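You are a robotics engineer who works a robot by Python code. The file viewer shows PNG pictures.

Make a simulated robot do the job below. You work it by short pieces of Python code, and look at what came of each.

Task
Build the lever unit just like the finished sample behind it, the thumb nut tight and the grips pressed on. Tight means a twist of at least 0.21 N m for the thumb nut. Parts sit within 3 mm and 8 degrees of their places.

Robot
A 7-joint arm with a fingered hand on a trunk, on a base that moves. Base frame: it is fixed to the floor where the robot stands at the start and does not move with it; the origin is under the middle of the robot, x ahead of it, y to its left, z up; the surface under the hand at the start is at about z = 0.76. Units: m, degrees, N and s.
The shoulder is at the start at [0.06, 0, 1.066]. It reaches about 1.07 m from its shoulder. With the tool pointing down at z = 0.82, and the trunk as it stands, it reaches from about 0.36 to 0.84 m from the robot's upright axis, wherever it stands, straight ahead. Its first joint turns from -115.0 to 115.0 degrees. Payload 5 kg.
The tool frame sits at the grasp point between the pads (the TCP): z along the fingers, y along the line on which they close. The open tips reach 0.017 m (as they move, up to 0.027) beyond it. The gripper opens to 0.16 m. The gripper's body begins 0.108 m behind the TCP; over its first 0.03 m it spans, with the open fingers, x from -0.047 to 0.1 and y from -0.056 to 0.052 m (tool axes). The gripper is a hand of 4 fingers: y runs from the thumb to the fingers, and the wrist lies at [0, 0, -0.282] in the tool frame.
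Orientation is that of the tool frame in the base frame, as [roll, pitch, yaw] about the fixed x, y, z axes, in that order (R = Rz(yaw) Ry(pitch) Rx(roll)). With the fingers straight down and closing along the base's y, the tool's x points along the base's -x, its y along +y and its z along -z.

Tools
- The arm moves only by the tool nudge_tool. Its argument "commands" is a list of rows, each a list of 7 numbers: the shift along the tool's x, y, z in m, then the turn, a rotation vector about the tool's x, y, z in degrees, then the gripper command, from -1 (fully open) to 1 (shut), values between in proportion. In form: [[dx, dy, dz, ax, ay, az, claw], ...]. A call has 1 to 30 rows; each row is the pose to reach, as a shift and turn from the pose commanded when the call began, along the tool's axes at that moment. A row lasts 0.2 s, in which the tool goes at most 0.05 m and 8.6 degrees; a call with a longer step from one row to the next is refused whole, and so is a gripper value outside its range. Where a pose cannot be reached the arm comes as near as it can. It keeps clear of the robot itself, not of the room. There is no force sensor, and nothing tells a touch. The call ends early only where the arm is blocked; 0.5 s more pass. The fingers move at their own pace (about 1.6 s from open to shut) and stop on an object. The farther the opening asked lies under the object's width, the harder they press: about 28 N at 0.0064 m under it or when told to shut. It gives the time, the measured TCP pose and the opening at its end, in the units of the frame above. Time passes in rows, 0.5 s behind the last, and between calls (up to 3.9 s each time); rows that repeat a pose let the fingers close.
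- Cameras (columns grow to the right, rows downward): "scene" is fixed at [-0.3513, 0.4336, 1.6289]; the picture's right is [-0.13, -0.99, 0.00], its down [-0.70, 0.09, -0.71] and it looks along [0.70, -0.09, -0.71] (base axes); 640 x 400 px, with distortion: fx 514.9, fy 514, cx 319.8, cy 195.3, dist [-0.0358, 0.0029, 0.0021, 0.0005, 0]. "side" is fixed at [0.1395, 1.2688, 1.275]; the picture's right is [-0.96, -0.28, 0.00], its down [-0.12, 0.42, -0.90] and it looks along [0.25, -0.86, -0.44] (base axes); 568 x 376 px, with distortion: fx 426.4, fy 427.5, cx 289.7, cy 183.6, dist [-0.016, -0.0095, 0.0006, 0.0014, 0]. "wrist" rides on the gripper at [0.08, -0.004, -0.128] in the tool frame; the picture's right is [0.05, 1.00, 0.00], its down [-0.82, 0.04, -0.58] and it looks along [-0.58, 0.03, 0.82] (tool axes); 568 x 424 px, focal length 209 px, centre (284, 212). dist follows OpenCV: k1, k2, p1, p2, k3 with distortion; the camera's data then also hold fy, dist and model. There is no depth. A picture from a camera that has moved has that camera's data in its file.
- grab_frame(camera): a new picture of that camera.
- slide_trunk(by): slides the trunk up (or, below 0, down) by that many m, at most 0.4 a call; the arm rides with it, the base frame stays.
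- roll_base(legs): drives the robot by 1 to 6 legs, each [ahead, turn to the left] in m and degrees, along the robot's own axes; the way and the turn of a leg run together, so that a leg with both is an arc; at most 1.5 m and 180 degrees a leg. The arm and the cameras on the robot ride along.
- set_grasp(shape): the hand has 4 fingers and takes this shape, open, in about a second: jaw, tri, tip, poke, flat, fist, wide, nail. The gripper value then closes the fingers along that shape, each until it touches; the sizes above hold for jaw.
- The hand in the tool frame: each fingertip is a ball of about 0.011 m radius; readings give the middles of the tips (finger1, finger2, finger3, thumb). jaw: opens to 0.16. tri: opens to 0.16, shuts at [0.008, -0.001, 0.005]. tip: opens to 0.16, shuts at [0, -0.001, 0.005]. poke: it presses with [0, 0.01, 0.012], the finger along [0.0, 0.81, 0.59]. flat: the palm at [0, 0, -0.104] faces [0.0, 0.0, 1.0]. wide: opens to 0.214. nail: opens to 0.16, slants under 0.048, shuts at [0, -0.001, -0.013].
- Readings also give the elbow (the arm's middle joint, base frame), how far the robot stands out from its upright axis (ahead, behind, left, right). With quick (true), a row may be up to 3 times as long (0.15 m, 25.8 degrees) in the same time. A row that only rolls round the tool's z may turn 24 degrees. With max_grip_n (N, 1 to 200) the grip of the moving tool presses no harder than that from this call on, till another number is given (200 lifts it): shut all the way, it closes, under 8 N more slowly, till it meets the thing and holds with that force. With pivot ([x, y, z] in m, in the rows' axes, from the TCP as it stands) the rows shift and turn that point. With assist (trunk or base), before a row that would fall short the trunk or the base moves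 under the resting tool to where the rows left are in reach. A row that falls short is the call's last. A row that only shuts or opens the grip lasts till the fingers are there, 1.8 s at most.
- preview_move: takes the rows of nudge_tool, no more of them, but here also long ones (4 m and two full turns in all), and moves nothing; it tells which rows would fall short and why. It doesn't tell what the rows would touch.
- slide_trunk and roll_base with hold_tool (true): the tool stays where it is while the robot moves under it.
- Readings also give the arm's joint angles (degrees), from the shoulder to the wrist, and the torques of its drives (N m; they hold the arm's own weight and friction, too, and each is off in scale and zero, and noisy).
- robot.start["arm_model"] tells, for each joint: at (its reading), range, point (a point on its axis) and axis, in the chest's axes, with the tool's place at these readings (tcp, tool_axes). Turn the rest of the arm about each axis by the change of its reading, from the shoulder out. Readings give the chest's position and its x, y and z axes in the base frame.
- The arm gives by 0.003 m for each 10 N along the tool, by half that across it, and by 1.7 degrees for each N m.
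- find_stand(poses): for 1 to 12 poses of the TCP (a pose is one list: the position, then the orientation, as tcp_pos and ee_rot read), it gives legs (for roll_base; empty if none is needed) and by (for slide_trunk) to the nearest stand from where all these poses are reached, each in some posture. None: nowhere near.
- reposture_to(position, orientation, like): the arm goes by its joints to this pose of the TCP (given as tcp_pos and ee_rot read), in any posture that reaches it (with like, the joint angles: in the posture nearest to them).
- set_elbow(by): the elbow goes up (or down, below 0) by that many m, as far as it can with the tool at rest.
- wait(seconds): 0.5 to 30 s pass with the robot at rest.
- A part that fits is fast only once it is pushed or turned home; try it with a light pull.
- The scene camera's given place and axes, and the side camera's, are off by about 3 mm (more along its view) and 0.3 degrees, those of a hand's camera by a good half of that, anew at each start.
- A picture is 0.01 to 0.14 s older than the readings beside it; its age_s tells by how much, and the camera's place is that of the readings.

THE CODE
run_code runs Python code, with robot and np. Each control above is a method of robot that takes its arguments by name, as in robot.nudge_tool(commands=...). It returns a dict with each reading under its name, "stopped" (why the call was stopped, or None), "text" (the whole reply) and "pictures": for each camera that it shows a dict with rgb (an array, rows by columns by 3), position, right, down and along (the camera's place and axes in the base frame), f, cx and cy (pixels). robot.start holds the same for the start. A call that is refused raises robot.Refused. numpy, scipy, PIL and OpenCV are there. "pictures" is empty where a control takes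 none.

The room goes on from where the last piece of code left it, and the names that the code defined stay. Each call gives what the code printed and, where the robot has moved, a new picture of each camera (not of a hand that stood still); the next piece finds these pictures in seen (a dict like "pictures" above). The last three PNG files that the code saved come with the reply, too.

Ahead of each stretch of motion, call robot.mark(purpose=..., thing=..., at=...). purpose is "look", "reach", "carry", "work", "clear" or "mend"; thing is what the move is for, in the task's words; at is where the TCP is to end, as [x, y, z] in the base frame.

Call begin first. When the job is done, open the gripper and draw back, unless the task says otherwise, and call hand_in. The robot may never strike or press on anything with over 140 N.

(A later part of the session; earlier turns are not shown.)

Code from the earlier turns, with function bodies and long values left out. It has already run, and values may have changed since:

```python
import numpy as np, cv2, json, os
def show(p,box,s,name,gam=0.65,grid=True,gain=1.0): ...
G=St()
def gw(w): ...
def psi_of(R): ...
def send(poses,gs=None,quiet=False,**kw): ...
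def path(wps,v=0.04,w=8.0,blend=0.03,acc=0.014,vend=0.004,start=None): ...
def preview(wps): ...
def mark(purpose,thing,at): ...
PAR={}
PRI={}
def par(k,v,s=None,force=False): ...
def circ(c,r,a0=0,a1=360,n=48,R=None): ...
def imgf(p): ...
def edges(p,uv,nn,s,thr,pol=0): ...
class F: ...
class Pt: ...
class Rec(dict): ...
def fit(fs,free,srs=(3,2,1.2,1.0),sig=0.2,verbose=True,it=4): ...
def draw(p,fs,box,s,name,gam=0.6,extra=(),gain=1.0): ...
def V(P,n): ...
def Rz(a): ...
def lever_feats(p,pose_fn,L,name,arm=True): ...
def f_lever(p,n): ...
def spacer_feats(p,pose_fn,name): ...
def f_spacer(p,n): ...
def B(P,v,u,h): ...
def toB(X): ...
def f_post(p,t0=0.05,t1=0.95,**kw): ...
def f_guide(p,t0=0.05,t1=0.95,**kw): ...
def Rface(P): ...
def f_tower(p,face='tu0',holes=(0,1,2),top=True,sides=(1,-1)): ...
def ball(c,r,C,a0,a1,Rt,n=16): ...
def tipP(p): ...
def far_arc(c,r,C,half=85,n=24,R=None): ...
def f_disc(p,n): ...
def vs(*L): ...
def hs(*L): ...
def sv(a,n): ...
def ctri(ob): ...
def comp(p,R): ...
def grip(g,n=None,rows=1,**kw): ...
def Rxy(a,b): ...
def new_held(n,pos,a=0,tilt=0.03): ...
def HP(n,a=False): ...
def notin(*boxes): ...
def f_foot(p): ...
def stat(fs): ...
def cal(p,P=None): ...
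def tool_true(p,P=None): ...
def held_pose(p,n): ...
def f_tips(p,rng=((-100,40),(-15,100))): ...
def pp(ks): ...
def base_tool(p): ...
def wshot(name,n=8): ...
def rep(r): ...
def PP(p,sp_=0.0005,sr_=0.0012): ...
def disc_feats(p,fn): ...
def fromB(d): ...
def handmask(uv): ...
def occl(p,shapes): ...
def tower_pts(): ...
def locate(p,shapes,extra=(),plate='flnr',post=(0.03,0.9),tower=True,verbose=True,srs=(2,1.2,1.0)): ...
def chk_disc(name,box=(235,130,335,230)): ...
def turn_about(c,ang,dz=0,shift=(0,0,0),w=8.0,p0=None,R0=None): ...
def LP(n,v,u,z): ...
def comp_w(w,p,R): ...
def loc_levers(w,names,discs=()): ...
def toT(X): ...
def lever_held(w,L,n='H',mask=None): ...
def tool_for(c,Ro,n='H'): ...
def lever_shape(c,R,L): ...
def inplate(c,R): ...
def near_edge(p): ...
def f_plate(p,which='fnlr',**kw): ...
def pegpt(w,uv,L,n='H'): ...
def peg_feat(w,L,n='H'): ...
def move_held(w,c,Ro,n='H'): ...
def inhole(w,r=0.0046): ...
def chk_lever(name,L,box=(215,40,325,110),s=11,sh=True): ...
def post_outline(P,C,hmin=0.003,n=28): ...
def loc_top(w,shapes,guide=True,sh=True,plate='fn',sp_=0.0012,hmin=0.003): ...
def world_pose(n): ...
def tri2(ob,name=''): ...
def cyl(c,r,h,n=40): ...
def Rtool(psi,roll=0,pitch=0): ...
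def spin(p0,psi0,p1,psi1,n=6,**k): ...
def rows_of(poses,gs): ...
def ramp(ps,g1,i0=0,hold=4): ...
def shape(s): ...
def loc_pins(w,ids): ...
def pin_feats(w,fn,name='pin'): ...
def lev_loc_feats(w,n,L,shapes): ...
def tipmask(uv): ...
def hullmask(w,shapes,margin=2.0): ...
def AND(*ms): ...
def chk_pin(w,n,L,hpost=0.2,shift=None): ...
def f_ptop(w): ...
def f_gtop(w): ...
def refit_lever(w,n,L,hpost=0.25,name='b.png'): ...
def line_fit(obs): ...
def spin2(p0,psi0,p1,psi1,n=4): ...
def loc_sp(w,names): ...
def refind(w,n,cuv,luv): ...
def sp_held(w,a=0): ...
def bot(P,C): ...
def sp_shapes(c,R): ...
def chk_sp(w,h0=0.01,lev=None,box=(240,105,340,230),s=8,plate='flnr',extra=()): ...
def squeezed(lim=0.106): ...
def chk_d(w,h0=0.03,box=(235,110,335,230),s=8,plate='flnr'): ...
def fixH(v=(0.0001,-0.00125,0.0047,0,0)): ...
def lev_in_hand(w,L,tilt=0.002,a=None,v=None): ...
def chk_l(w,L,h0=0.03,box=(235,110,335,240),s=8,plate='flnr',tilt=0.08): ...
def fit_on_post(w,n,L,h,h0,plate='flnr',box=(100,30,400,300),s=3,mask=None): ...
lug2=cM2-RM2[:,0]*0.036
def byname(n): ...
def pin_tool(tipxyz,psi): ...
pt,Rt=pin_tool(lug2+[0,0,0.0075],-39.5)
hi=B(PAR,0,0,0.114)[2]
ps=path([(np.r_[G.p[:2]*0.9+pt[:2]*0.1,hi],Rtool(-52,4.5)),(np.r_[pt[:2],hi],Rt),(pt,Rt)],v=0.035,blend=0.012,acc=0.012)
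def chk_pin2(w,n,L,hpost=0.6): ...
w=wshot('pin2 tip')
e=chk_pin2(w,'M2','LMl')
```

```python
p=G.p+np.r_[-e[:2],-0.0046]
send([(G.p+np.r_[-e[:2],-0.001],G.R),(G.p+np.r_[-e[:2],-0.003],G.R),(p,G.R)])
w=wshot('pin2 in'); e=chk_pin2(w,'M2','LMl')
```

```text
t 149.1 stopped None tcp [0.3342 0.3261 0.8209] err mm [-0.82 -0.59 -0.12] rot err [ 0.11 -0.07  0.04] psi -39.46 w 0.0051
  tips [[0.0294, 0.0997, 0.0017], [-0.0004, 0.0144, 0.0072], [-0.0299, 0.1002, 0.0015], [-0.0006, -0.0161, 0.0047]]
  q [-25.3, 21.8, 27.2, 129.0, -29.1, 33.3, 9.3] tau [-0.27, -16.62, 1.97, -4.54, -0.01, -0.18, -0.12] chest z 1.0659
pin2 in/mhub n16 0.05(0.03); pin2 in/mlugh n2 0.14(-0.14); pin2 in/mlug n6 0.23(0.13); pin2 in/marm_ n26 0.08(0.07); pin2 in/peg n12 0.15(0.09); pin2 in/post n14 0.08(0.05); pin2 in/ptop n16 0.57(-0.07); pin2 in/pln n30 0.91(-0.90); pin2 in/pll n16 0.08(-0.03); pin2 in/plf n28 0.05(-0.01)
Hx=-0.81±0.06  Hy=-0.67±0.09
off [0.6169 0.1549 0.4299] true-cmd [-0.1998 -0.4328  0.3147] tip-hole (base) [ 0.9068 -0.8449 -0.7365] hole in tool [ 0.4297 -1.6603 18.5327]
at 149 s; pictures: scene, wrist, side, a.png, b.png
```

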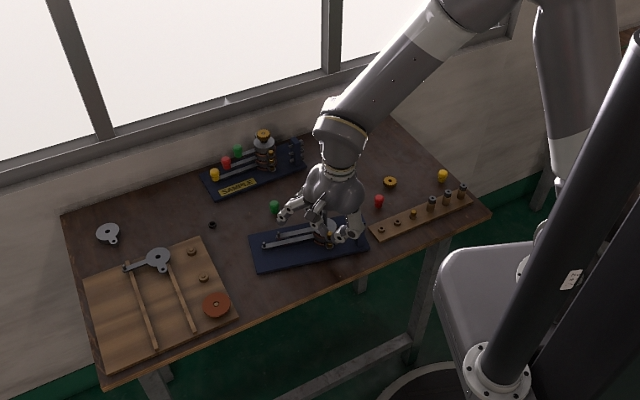

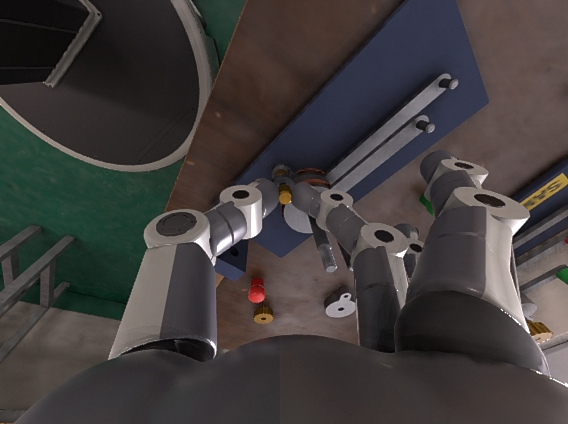

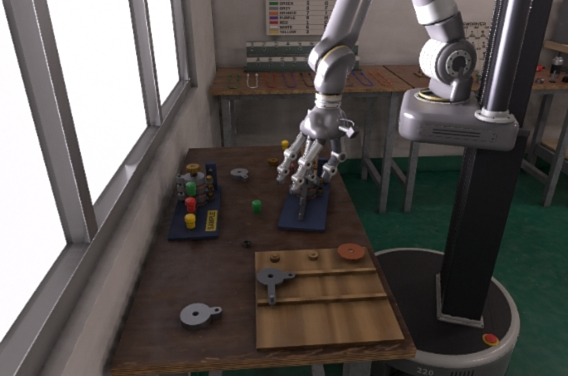

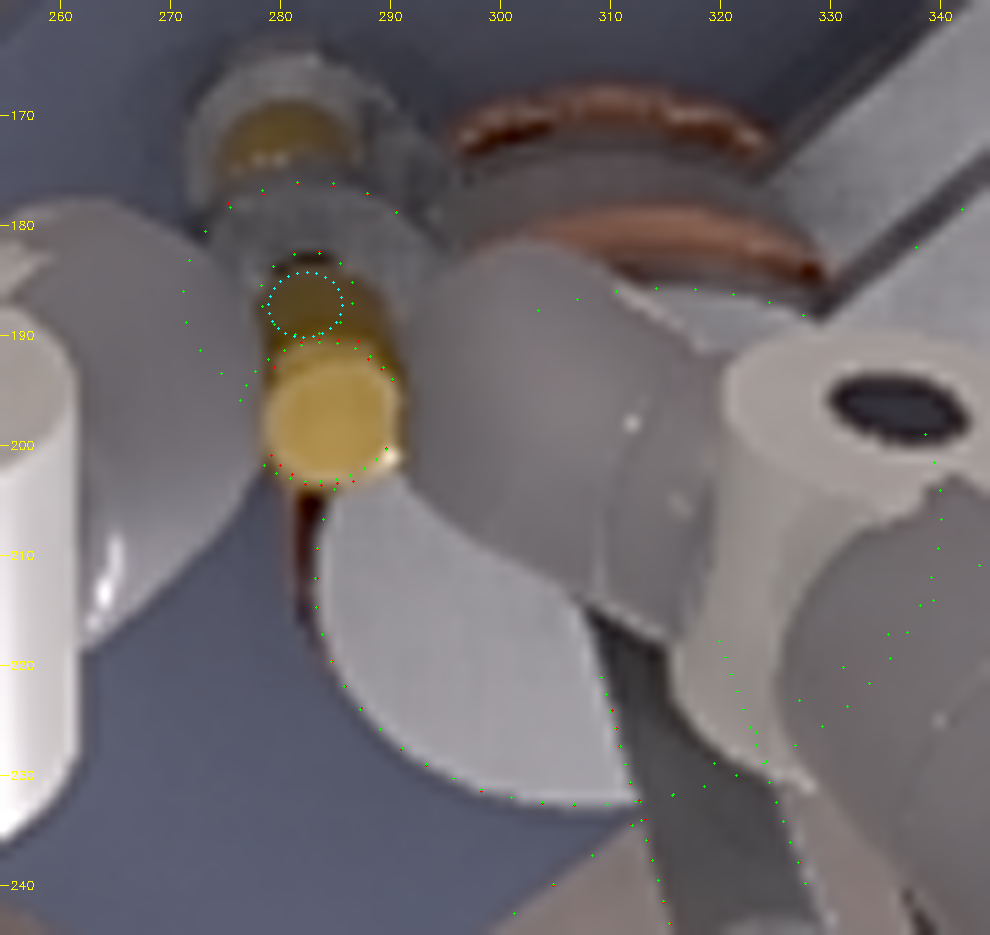

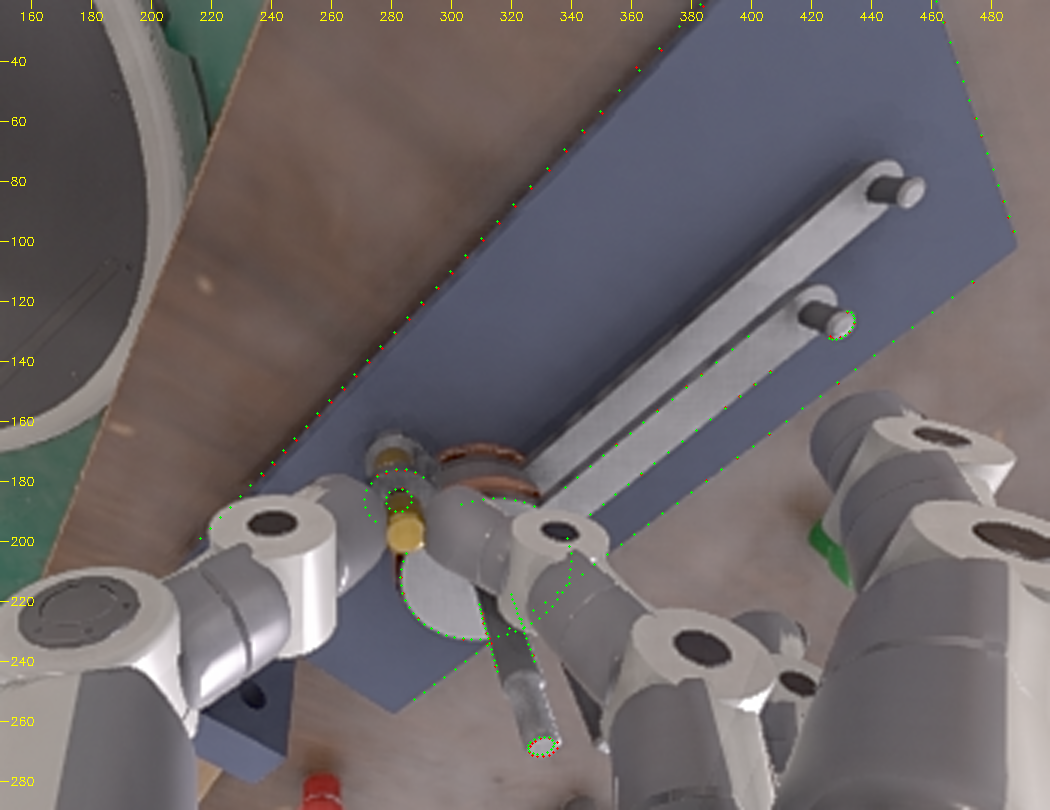

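```python
send([(G.p+np.r_[-e[:2]*0.55,-0.0010],G.R)])
w=wshot('pin2 in2'); e=chk_pin2(w,'M2','LMl')
```

```text
t 149.7 stopped None tcp [0.3336 0.3276 0.8212] err mm [-0.95  0.47  1.28] rot err [ 0.13 -0.18 -0.02] psi -39.51 w 0.0052
  tips [[0.0294, 0.0997, 0.0017], [-0.0004, 0.0144, 0.0072], [-0.0299, 0.1002, 0.0015], [-0.0006, -0.0161, 0.0047]]
  q [-25.6, 22.0, 27.0, 128.9, -29.3, 33.2, 9.7] tau [0.41, -16.53, 2.29, -4.53, 0.07, -0.11, -0.13] chest z 1.0659
pin2 in2/mhub n16 0.16(0.06); pin2 in2/mlugh n0 0.00(0.00); pin2 in2/mlug n2 1.21(-1.21); pin2 in2/marm_ n25 0.15(-0.07); pin2 in2/peg n12 0.58(-0.28); pin2 in2/post n18 0.68(-0.68); pin2 in2/ptop n16 0.33(-0.33); pin2 in2/pln n31 0.13(0.12); pin2 in2/pll n16 0.67(-0.67); pin2 in2/plf n26 0.66(0.66)
Hx=-0.85±0.06  Hy=-0.71±0.08
off [-0.473  -0.0978 -0.8998] true-cmd [-1.4188  0.3757  0.376 ] tip-hole (base) [-0.7606  0.3322 -1.6756] hole in tool [-1.6494 -1.4829 17.6079]
at 150 s; pictures: scene, wrist, side, a.png, b.png
```

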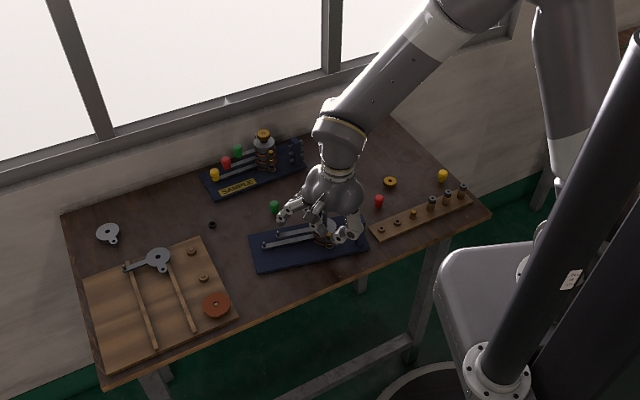

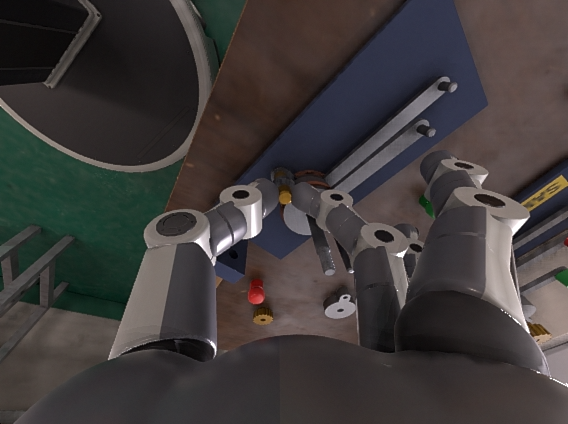

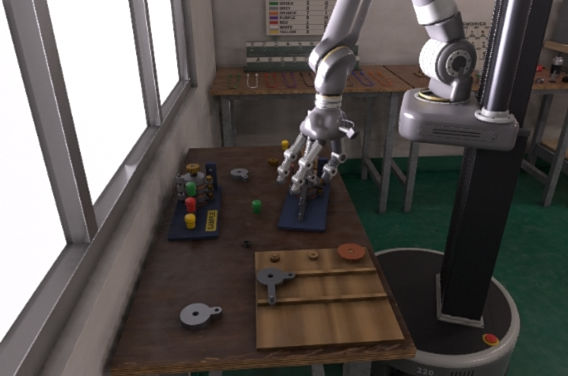

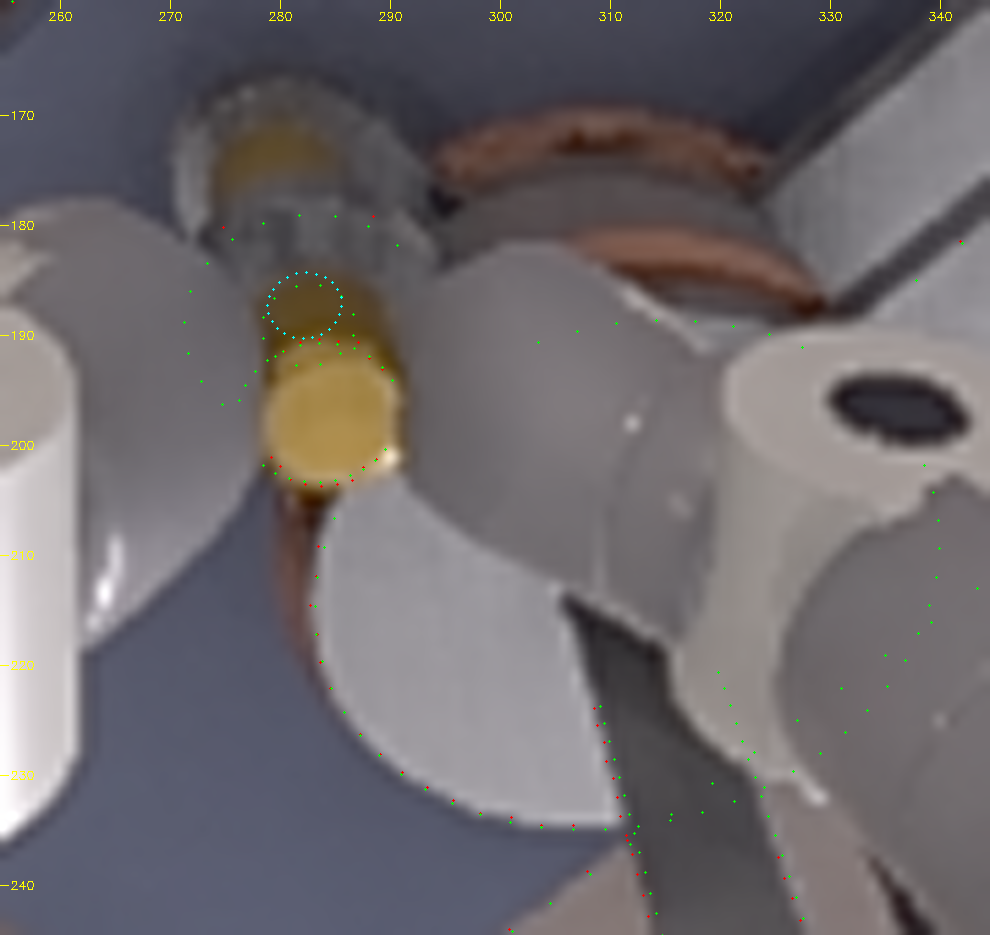

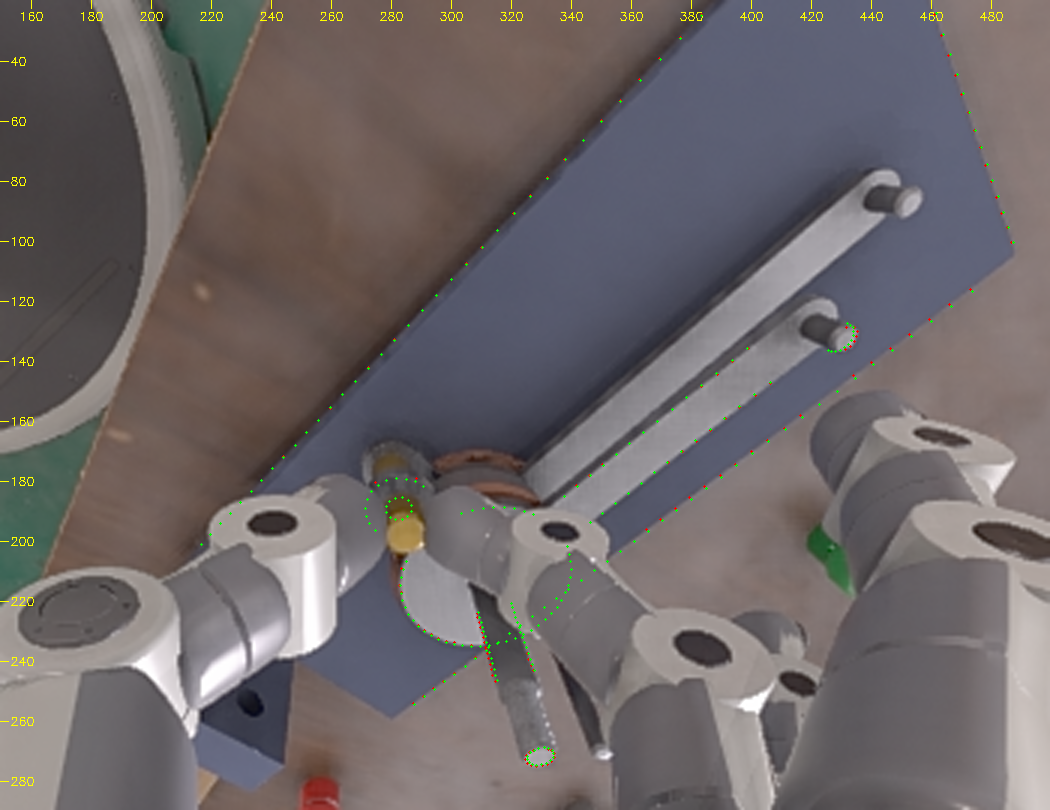

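```python
def refit2(w,n,L,ref):
    rods=[np.vstack(cyl(B(PAR,0,0,0.095),0.005,0.06)),np.vstack(cyl(B(PAR,0.035,0,0.077),0.003,0.04))]
    g=f_post(w,0.65,0.95)+f_ptop(w)+f_plate(w,'lf')
    for f in g: f.mask=tipmask; f.w=0.6
    f1=world_pose('M1'); 
    ks=PP(w,0.0012,0.0008); PRI[w['name']+'_dz']=(0,0.0005)
    fit(g,ks,srs=(2.5,1.5,1),verbose=0)
    for k in 'xyz': par(n+k,PAR[ref+k],0.0008,True)
    for k in 'pq': par(n+k,PAR[ref+k],0.04,True)
    par(n+'a',PAR[ref+'a'],0.03,True)
    fn=world_pose(n); fs=lever_feats(w,fn,PAR[L],'m'); fs=[fs[0]]+fs[3:]
    def pg(P,C): c,R=fn(P); return far_arc(c+R@[0,P[L],P['peg_h']-0.0003],P['peg_r'],C,100,12,R)
    fs.append(F(w,pg,name='peg',w=0.7))
    m=AND(tipmask,hullmask(w,rods),lambda uv:~((np.abs(uv[:,0]-284)<8)&(uv[:,1]>183)&(uv[:,1]<206)))
    for f in fs: f.mask=m
    fs[0].pol=-1; fs[1].pol=-1
    fit(fs,HP(n,1),srs=(2.5,1.5,1),verbose=0); stat(fs+g)
    c,R=fn(PAR); tp,Rt=tool_true(w); print(w['name'],inplate(c,R),'lug',toB(c-R[:,0]*0.036)*1e3,'hole in tool',Rt.T@(c-R[:,0]*0.036-tp)*1e3,'tcp',toB(tp)*1e3); return fs+g
for n in('pin2 tip','pin2 in','pin2 in2'):
    x=byname(n); fs=refit2(x,'M2t','LMl','M2')
draw(w,fs,(255,160,345,245),11,'a.png')
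```

```text
pin2 tip/mhub n14 0.02(0.01); pin2 tip/mlug n6 0.10(0.06); pin2 tip/marm_ n26 0.05(0.04); pin2 tip/peg n12 0.16(-0.08); pin2 tip/post n16 0.07(-0.01); pin2 tip/ptop n15 0.11(-0.11); pin2 tip/pll n17 0.06(0.01); pin2 tip/plf n28 0.06(0.06)
pin2 tip v,u,h [ 0.04 -0.11 32.16] tilt [0.07 0.2 ] yaw -0.04 lug [-35.9565  -0.0866  32.2085] hole in tool [-1.3459 -2.1389 22.6294] tcp [-36.5464   1.2171  54.9336]
pin2 in/mhub n15 0.03(0.01); pin2 in/mlug n6 0.16(-0.03); pin2 in/marm_ n26 0.04(0.03); pin2 in/peg n12 0.24(-0.03); pin2 in/post n16 0.07(0.01); pin2 in/ptop n16 0.30(-0.16); pin2 in/pll n16 0.03(-0.02); pin2 in/plf n28 0.07(0.07)
pin2 in v,u,h [ 0.19 -0.23 32.2 ] tilt [0.24 0.08] yaw 0.14 lug [-35.8139  -0.3187  32.3502] hole in tool [ 0.3507 -1.6245 18.4182] tcp [-35.3859  -0.4093  50.838 ]
pin2 in2/mhub n15 0.07(0.01); pin2 in2/mlug n6 0.51(-0.34); pin2 in2/marm_ n26 0.04(0.01); pin2 in2/peg n11 0.31(-0.17); pin2 in2/post n19 0.14(-0.01); pin2 in2/ptop n16 0.27(-0.21); pin2 in2/pll n16 0.06(-0.03); pin2 in2/plf n27 0.08(0.08)
pin2 in2 v,u,h [-0.03  0.44 32.41] tilt [-0.42  0.25] yaw -0.98 lug [-36.0234   1.0511  32.1435] hole in tool [-0.3361 -1.4509 17.6193] tcp [-36.1662   1.4054  49.8215]
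at 150 s; pictures: a.png
```

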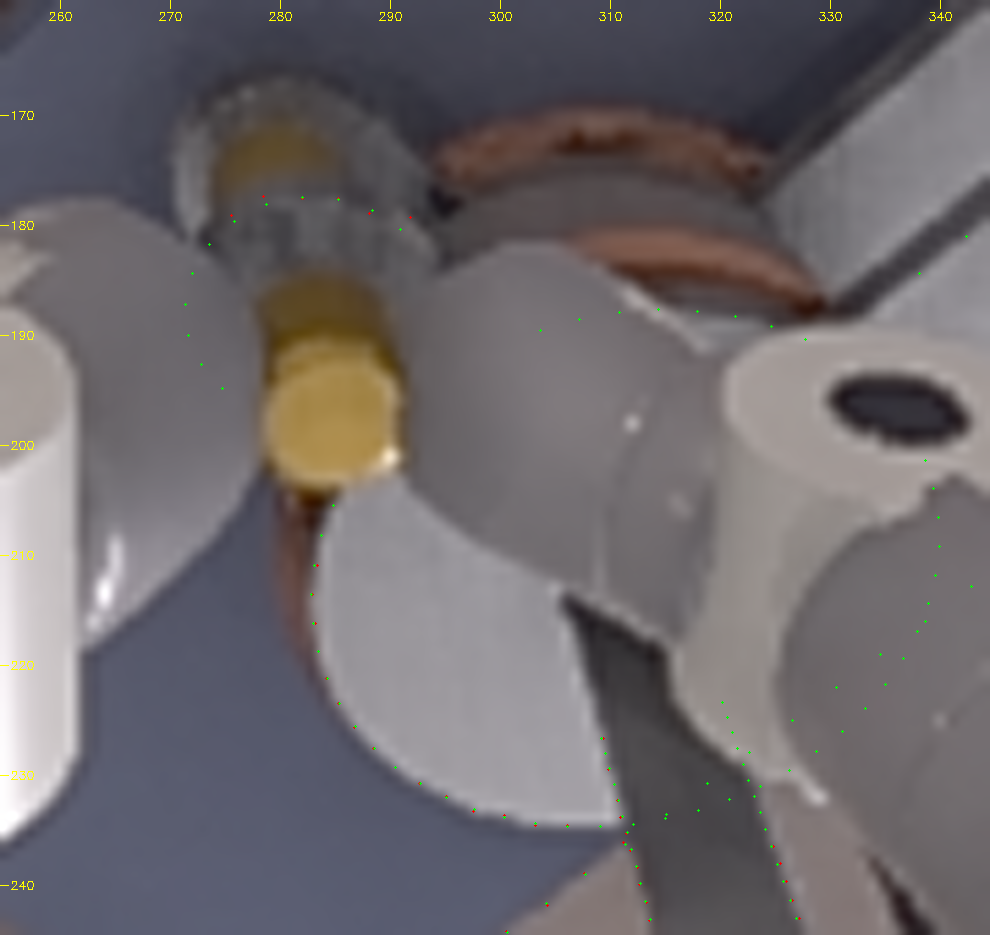

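```python
mark('clear','brass pin',G.p+[0,0,0.07])
p=G.p+Rz(PAR['Ba'])@np.array([0.0001,-0.0010,0.0005])
send([(p,G.R)]*5,[1,gw(0.009),gw(0.0125),gw(0.016),gw(0.020)])
w=wshot('pin2 released'); fs=refit2(w,'M2t','LMl','M2'); draw(w,fs,(255,160,345,245),11,'a.png',extra=[circ(world_pose('M2t')(PAR)[0]-world_pose('M2t')(PAR)[1][:,0]*0.036+[0,0,0.0105],0.0055,n=24)[0]])
```

```text
t 151.6 stopped None tcp [0.3339 0.3277 0.8212] err mm [-0.91  1.55  0.7 ] rot err [ 0.14 -0.16 -0.03] psi -39.53 w 0.0196
  tips [[0.0293, 0.124, -0.0139], [0.0001, 0.021, 0.0059], [-0.03, 0.1241, -0.0142], [-0.0005, -0.022, 0.0034]]
  q [-25.6, 22.0, 27.1, 128.9, -29.3, 33.2, 9.6] tau [-0.06, -16.57, 2.18, -4.67, 0.08, -0.09, -0.1] chest z 1.0659
pin2 released/mhub n15 0.08(-0.01); pin2 released/mlug n6 0.03(-0.00); pin2 released/marm_ n26 0.04(0.03); pin2 released/peg n12 0.31(-0.31); pin2 released/post n19 0.15(-0.04); pin2 released/ptop n16 0.23(-0.11); pin2 released/pll n16 0.05(-0.01); pin2 released/plf n27 0.06(0.06)
pin2 released v,u,h [ 0.41  0.29 32.05] tilt [-0.43  0.18] yaw -1.12 lug [-35.5806   0.9954  31.7847] hole in tool [-0.4583 -1.3961 18.0434] tcp [-35.8658   1.3795  49.8815]
at 152 s; pictures: scene, wrist, side, a.png
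```

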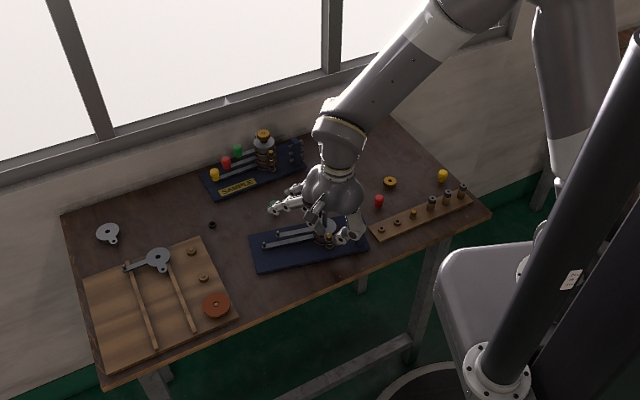

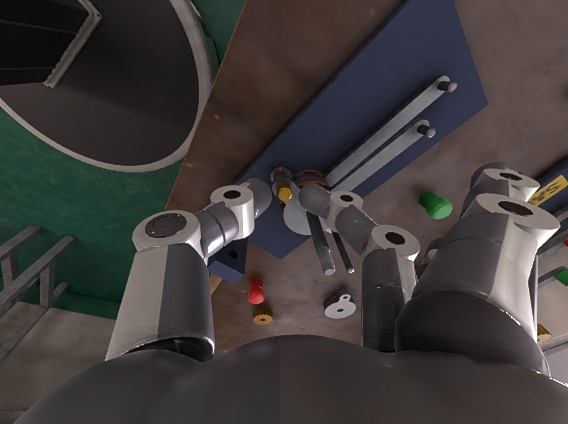

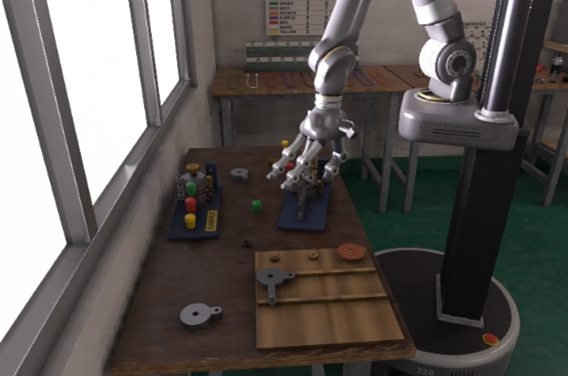

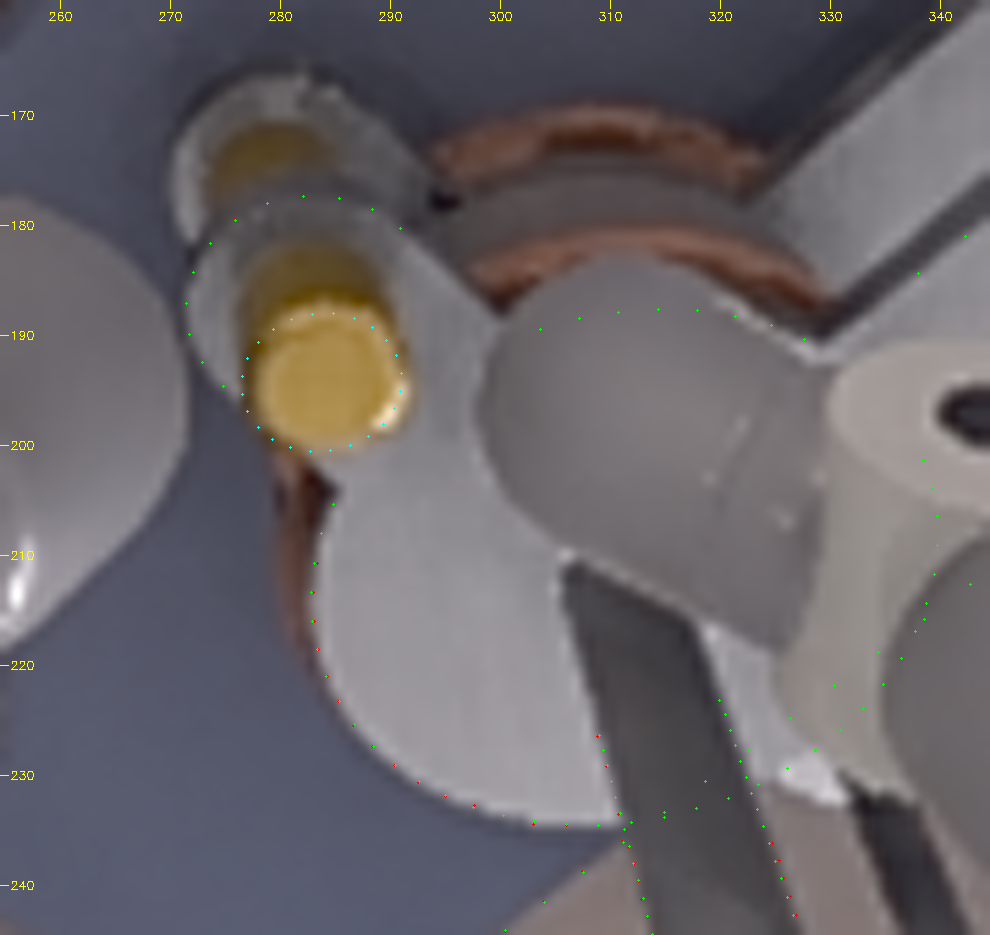

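```python
for k in 'xyzpqa': PAR['M2'+k]=PAR['M2t'+k]
cB=np.array([PAR['spBx'],PAR['spBy'],PAR['sp_z']]); aB=np.degrees(PAR['spBa']); print(cB,aB)
Rp=Rtool(aB-48,0.5); tgt=cB+[0,0,0.027]-Rp@np.array([0,-0.001,0])
up=np.r_[G.p[:2],0.90]
mark('reach','spacer',cB+[0,0,0.004])
ps=path([(up,G.R),(np.r_[tgt[:2]*0.9+up[:2]*0.1,0.895],Rtool(aB-48-22,1)),(tgt,Rp)],v=0.04,w=8.3,blend=0.012)
print(np.array([np.r_[p*1e3,psi_of(R_)] for p,R_ in ps]).round(0))
preview([ps[8],ps[14],ps[-1],(tgt-[0,0,0.024],Rp)])
print({k:v for k,v in PAR.items() if k.startswith('S') and not k.startswith('S1')})
```

```text
[0.5828 0.2591 0.7744] 140.40532192333654
[[335. 326. 833. -40.]
 [335. 326. 860. -40.]
 [337. 326. 898. -39.]
 [353. 321. 900. -30.]
 [370. 317. 899. -22.]
 [387. 312. 899. -14.]
 [404. 307. 898.  -5.]
 [420. 303. 898.   3.]
 [437. 298. 898.  11.]
 [454. 294. 897.  19.]
 [471. 289. 897.  28.]
 [487. 285. 897.  36.]
 [504. 280. 896.  44.]
 [521. 276. 896.  52.]
 [537. 271. 895.  61.]
 [554. 267. 895.  69.]
 [565. 264. 866.  77.]
 [573. 261. 833.  85.]
 [579. 260. 811.  90.]
 [582. 259. 801.  92.]]
every row is in reach
fingertips at the last pose, as now bent (base frame): [[0.459, 0.224, 0.793], [0.56, 0.258, 0.772], [0.456, 0.284, 0.793], [0.603, 0.26, 0.773]]
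{}
at 152 s; pictures: scene, wrist, side
```

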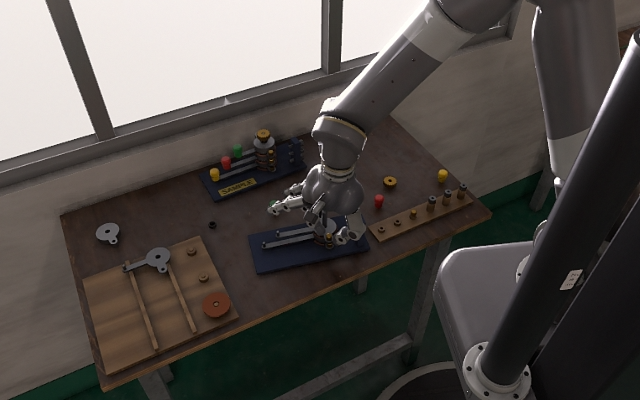

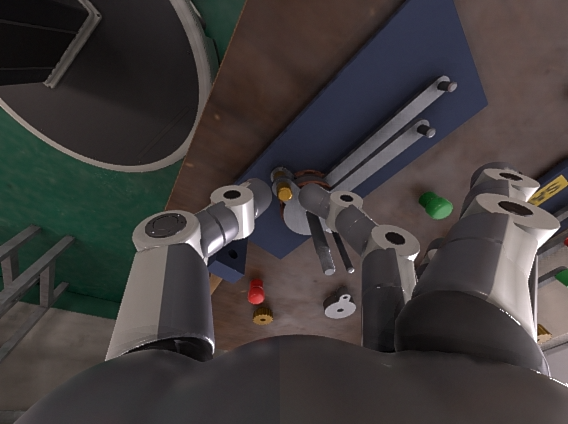

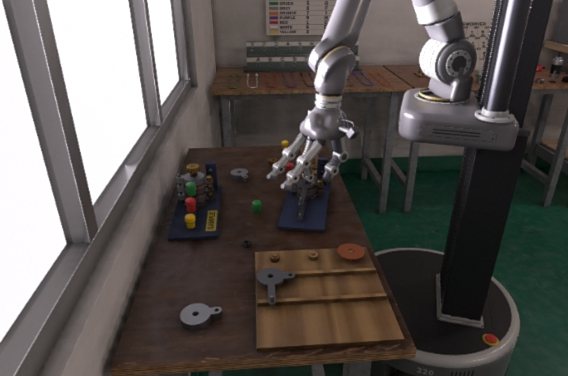

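```python
send(ps,ramp(ps,gw(0.065),i0=5,hold=6))
w=wshot('above B'); fl=loc_sp(w,['spB']); draw(w,fl,(210,120,370,260),6,'a.png')
tp,Rt=tool_true(w); print('sp in tool',Rt.T@(cB-tp)*1e3)
```

```text
t 156.1 stopped None tcp [0.5809 0.2579 0.7996] err mm [-0.94 -1.14 -1.76] rot err [-0.11 -0.17 -0.04] psi 92.37 w 0.0638
  tips [[0.03, 0.1243, -0.0156], [0.0002, 0.0429, 0.0061], [-0.0296, 0.125, -0.0147], [0.0, -0.045, 0.0053]]
  q [3.7, 48.5, 42.1, 95.6, -55.8, 61.1, -144.7] tau [-0.27, -24.99, 7.59, -4.77, 0.16, 0.12, -0.08] chest z 1.0657
above B/spBhub n44 0.07(-0.01); above B/spBhole n16 0.09(-0.07); above B/spBlugh n12 0.10(0.10); above B/spBlug n12 0.06(0.03)
true-cmd [-1.4252 -2.1182 -1.1108] off [-0.4883 -0.9766  0.6514]
sp in tool [-2.1117 -2.6658 25.8782]
at 156 s; pictures: scene, wrist, side, a.png
```

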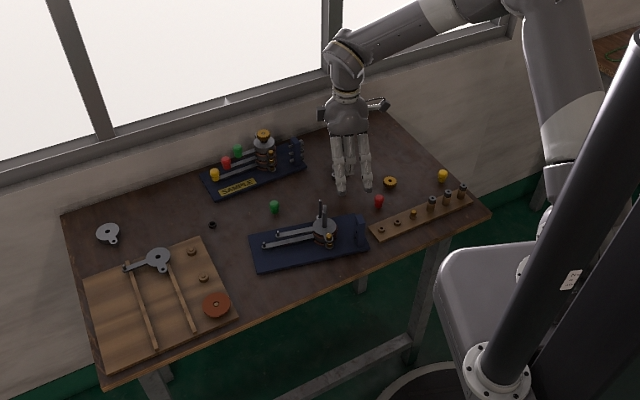

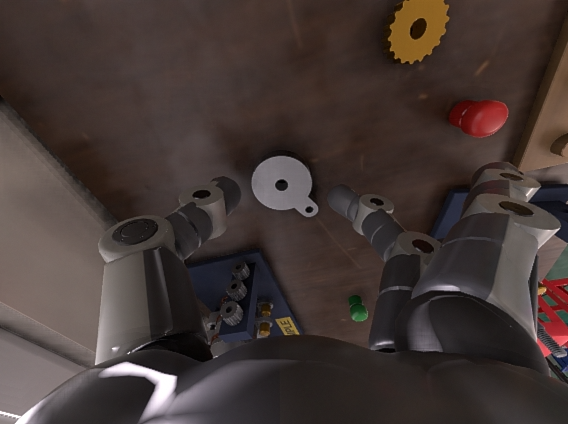

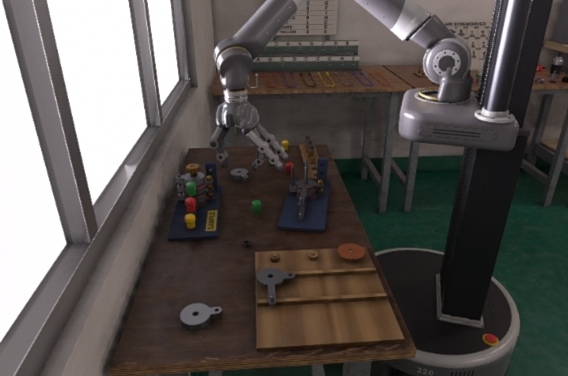

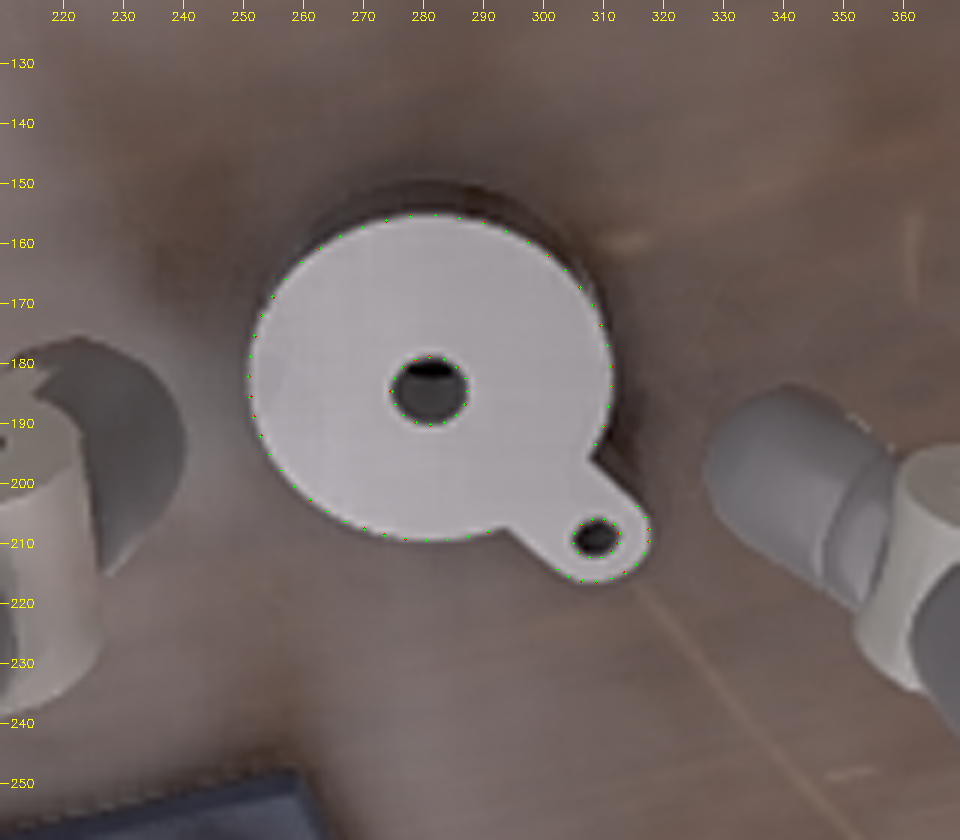

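```python
p0=cB+[0,0,0.0033]-Rp@np.array([0,-0.0012,0]); p,Rc=comp_w(w,p0,Rp); p=p0+0.6*(p-p0); p[2]=p0[2]; print(p)
send(path([(p,Rc)],v=0.012))
w=wshot('at B'); new_held('H',[0,-0.001,0.004],np.radians(48),0.002); fs=sp_held(w); fit(fs,['Hx','Hy','Hz','Ha'],srs=(4,2,1),verbose=2); draw(w,fs,(210,120,370,260),6,'a.png')
```

```text
[0.5825 0.2603 0.7777]
t 157.2 stopped None tcp [0.5814 0.2597 0.7796] err mm [-1.07 -0.61  1.85] rot err [-0.1  -0.09 -0.22] psi 92.20 w 0.0641
  tips [[0.03, 0.1243, -0.0156], [0.0002, 0.0429, 0.0061], [-0.0296, 0.125, -0.0147], [0.0, -0.0445, 0.0037]]
  q [2.8, 50.7, 41.0, 95.1, -56.5, 59.3, -143.3] tau [-0.13, -23.55, 7.29, -3.17, 0.34, 0.17, -0.18] chest z 1.0657
Hx=0.09±0.07  Hy=-1.38±0.03  Hz=4.91±0.11  Ha=840.02±1.70
at B/hhub n44 0.09(-0.02); at B/hhole n16 0.13(-0.12); at B/hlugh n12 0.06(0.00); at B/hlug n12 0.07(0.03)
at 157 s; pictures: scene, wrist, side, a.png
```

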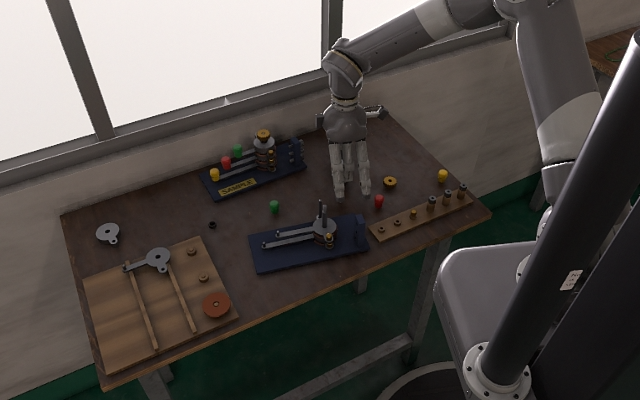

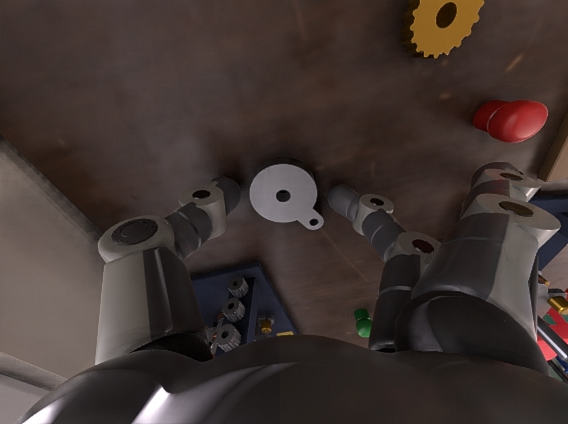

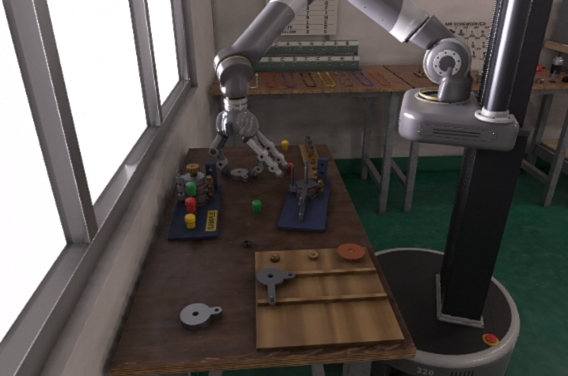

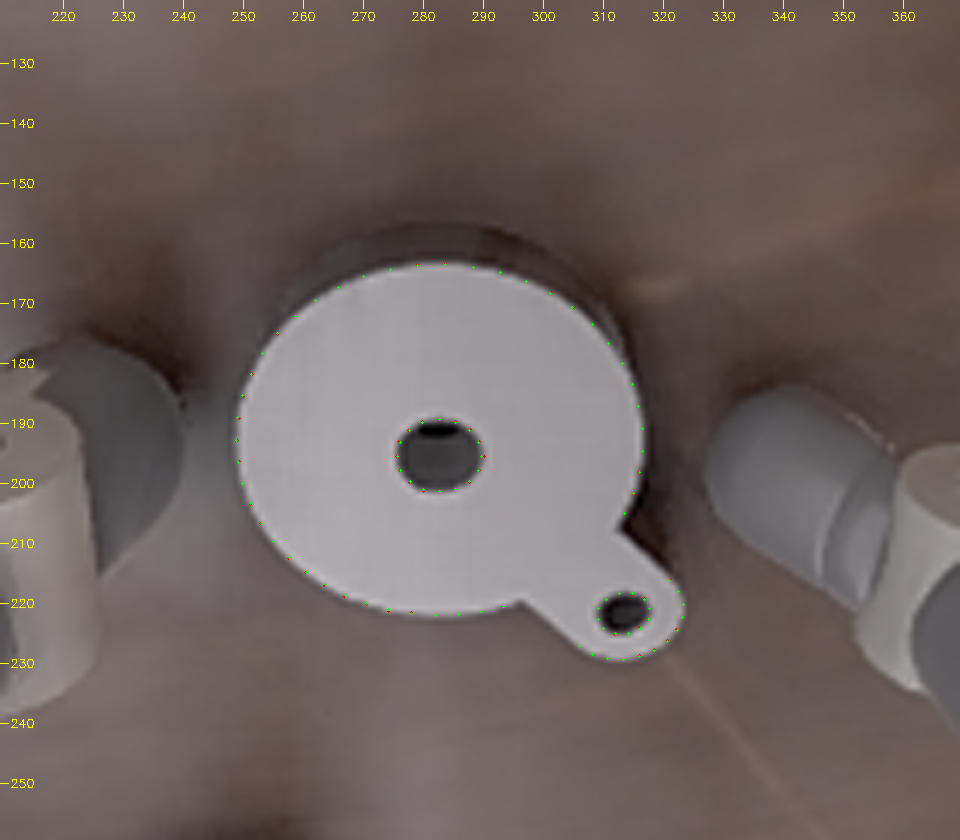

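```python
send([(G.p+[0,0,-0.0011],G.R)]*9,[G.g]+[1]*8,max_grip_n=14)
w=wshot('grip B',4); fs=sp_held(w); fs[0].mask=lambda uv:np.abs(uv[:,1]-196)>9; fit(fs,['Hx','Hy','Hz','Ha'],srs=(4,2,1),verbose=2)
if squeezed(0.107) and PAR['Hz']<0.0047:
    mark('carry','spacer',B(PAR,0,0,0.12))
    send(path([(G.p+[0,0,0.008],G.R,0.004),(G.p+[0,0,0.035],G.R,0.015)],blend=0,vend=0.008))
    w=wshot('lift B',4); new_held('H',V(PAR,'H'),PAR['Ha'],0.05); fs=sp_held(w); fs[0].mask=lambda uv:np.abs(uv[:,1]-196)>9; fit(fs,HP('H',1),srs=(4,2,1),verbose=2)
draw(w,fs,(210,120,370,260),6,'a.png')
```

```text
t 159.6 stopped None tcp [0.5818 0.2604 0.7792] err mm [-0.67  0.11  2.55] rot err [-0.04 -0.35 -0.12] psi 92.30 w 0.0444
  tips [[0.0304, 0.1012, 0.0019], [-0.0002, 0.0301, 0.0058], [-0.0307, 0.1021, 0.0007], [0.0006, -0.0364, 0.0036]]
  q [2.7, 50.7, 40.9, 95.1, -56.6, 59.0, -143.1] tau [-0.35, -22.73, 6.57, -2.51, 0.48, 0.62, -0.11] chest z 1.0657
Hx=0.41±0.07  Hy=-2.70±0.03  Hz=4.51±0.12  Ha=839.65±1.79
grip B/hhub n34 0.10(-0.04); grip B/hhole n16 0.09(-0.09); grip B/hlugh n12 0.07(0.04); grip B/hlug n12 0.09(0.08)
t 161.0 stopped None tcp [0.5824 0.2609 0.8115] err mm [-0.1   0.55 -0.12] rot err [-0.02  0.03 -0.26] psi 92.16 w 0.0443
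  tips [[0.0303, 0.0989, 0.0029], [-0.0002, 0.0301, 0.0058], [-0.0306, 0.0992, 0.0032], [0.0006, -0.0364, 0.0036]]
  q [3.8, 47.8, 42.6, 94.6, -54.9, 62.9, -146.2] tau [-0.1, -24.39, 7.34, -5.19, 0.15, 0.27, -0.16] chest z 1.0657
Hx=0.62±0.17  Hy=-2.62±0.04  Hz=4.14±0.31  Hp=-7.53±3.15  Hq=10.33±5.70  Ha=834.04±2.45
lift B/hhub n33 0.07(0.01); lift B/hhole n16 0.16(-0.16); lift B/hlugh n12 0.07(0.02); lift B/hlug n12 0.06(0.04)
at 161 s; pictures: scene, wrist, side, a.png
```

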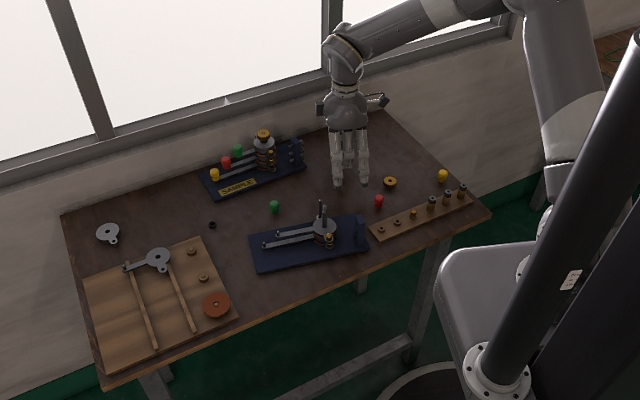

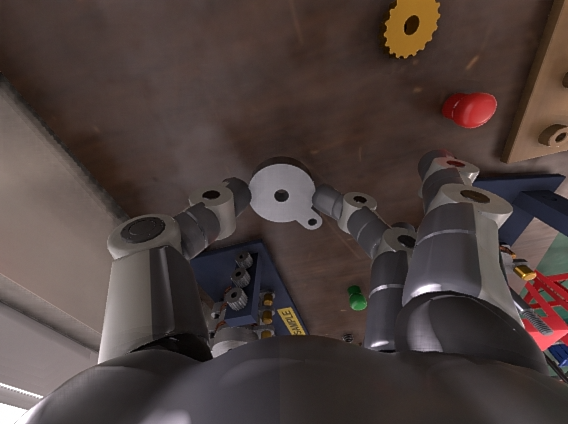

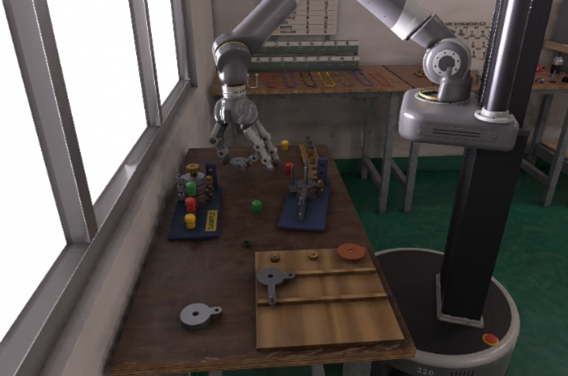

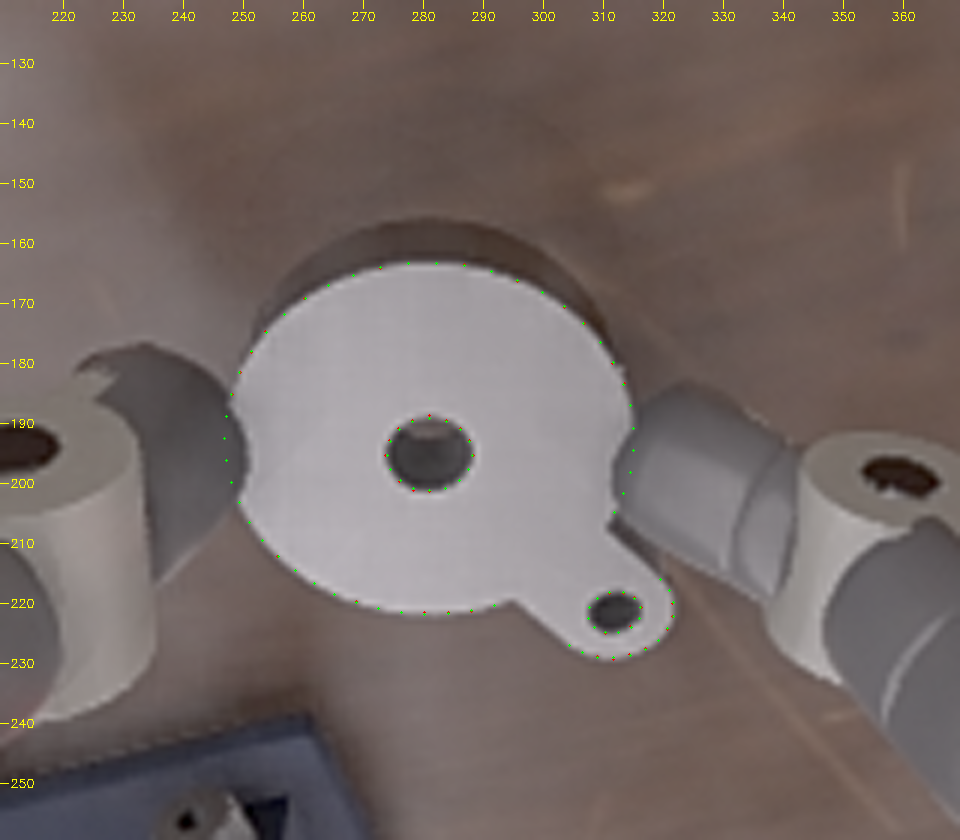

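```python
Ro=Rz(PAR['Ba']); pt,Rt=tool_for(B(PAR,0,0,0.1145),Ro); print(pt,psi_of(Rt))
mid=np.r_[G.p[:2]*0.88+pt[:2]*0.12,0.897]
ps=path([(mid,Rtool(psi_of(G.R)-22,0.5)),(np.r_[pt[:2],0.897],Rt),(pt,Rt,0.008)],v=0.035,w=8.3,blend=0.012,acc=0.010); print(len(ps)); print(np.array([np.r_[p*1e3,psi_of(R_)] for p,R_ in ps]).round(0)[[2,4,6,10,-4,-3,-2,-1]]); send(ps)
w=wshot('B over post'); chk_sp(w,h0=0.04,box=(240,120,340,245))
```

```text
[0.3718 0.3335 0.8889] -39.2879367752101
20
[[567. 266. 865.  79.]
 [544. 274. 897.  63.]
 [518. 283. 897.  47.]
 [464. 301. 897.  15.]
 [385. 329. 897. -31.]
 [377. 332. 897. -36.]
 [372. 333. 896. -39.]
 [372. 334. 889. -39.]]
t 165.5 stopped None tcp [0.3722 0.3344 0.889 ] err mm [0.43 0.83 0.1 ] rot err [-0.12 -0.11  0.01] psi -39.28 w 0.0443
  tips [[0.0303, 0.0989, 0.0029], [-0.0002, 0.0301, 0.0058], [-0.0306, 0.0992, 0.0032], [0.0006, -0.0364, 0.0036]]
  q [-21.0, 19.4, 30.0, 118.5, -28.3, 52.4, -4.8] tau [0.96, -17.83, 2.25, -6.42, 0.14, -0.14, -0.14] chest z 1.0653
Hx=0.53±0.18  Hy=-2.48±0.04  Hz=4.29±0.33  Hp=-8.08±3.29  Hq=6.25±5.89  Ha=834.11±2.57
B over post_dx=-0.21±0.17  B over post_dy=0.64±0.25  B over post_dz=-0.81±0.30  B over post_rx=-0.23±1.16  B over post_ry=0.08±1.19  B over post_rz=0.48±0.92
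B over post/plf n25 0.09(-0.07); B over post/pll n12 0.14(0.03); B over post/pln n34 0.20(0.11); B over post/plr n1 0.09(0.09); B over post/guide n0 0.00(0.00); B over post/post n0 0.00(0.00)
top v,u,h [  0.62   1.44 113.64] tilt [-0.22  0.34] yaw 0.04
bottom [ 0.67  1.36 99.64] lug bottom [35.76  1.38 99.78] guide_v 35.0 true-cmd [ 0.2235  1.4737 -0.7081]
at 165 s; pictures: scene, wrist, side, a.png, b.png
```

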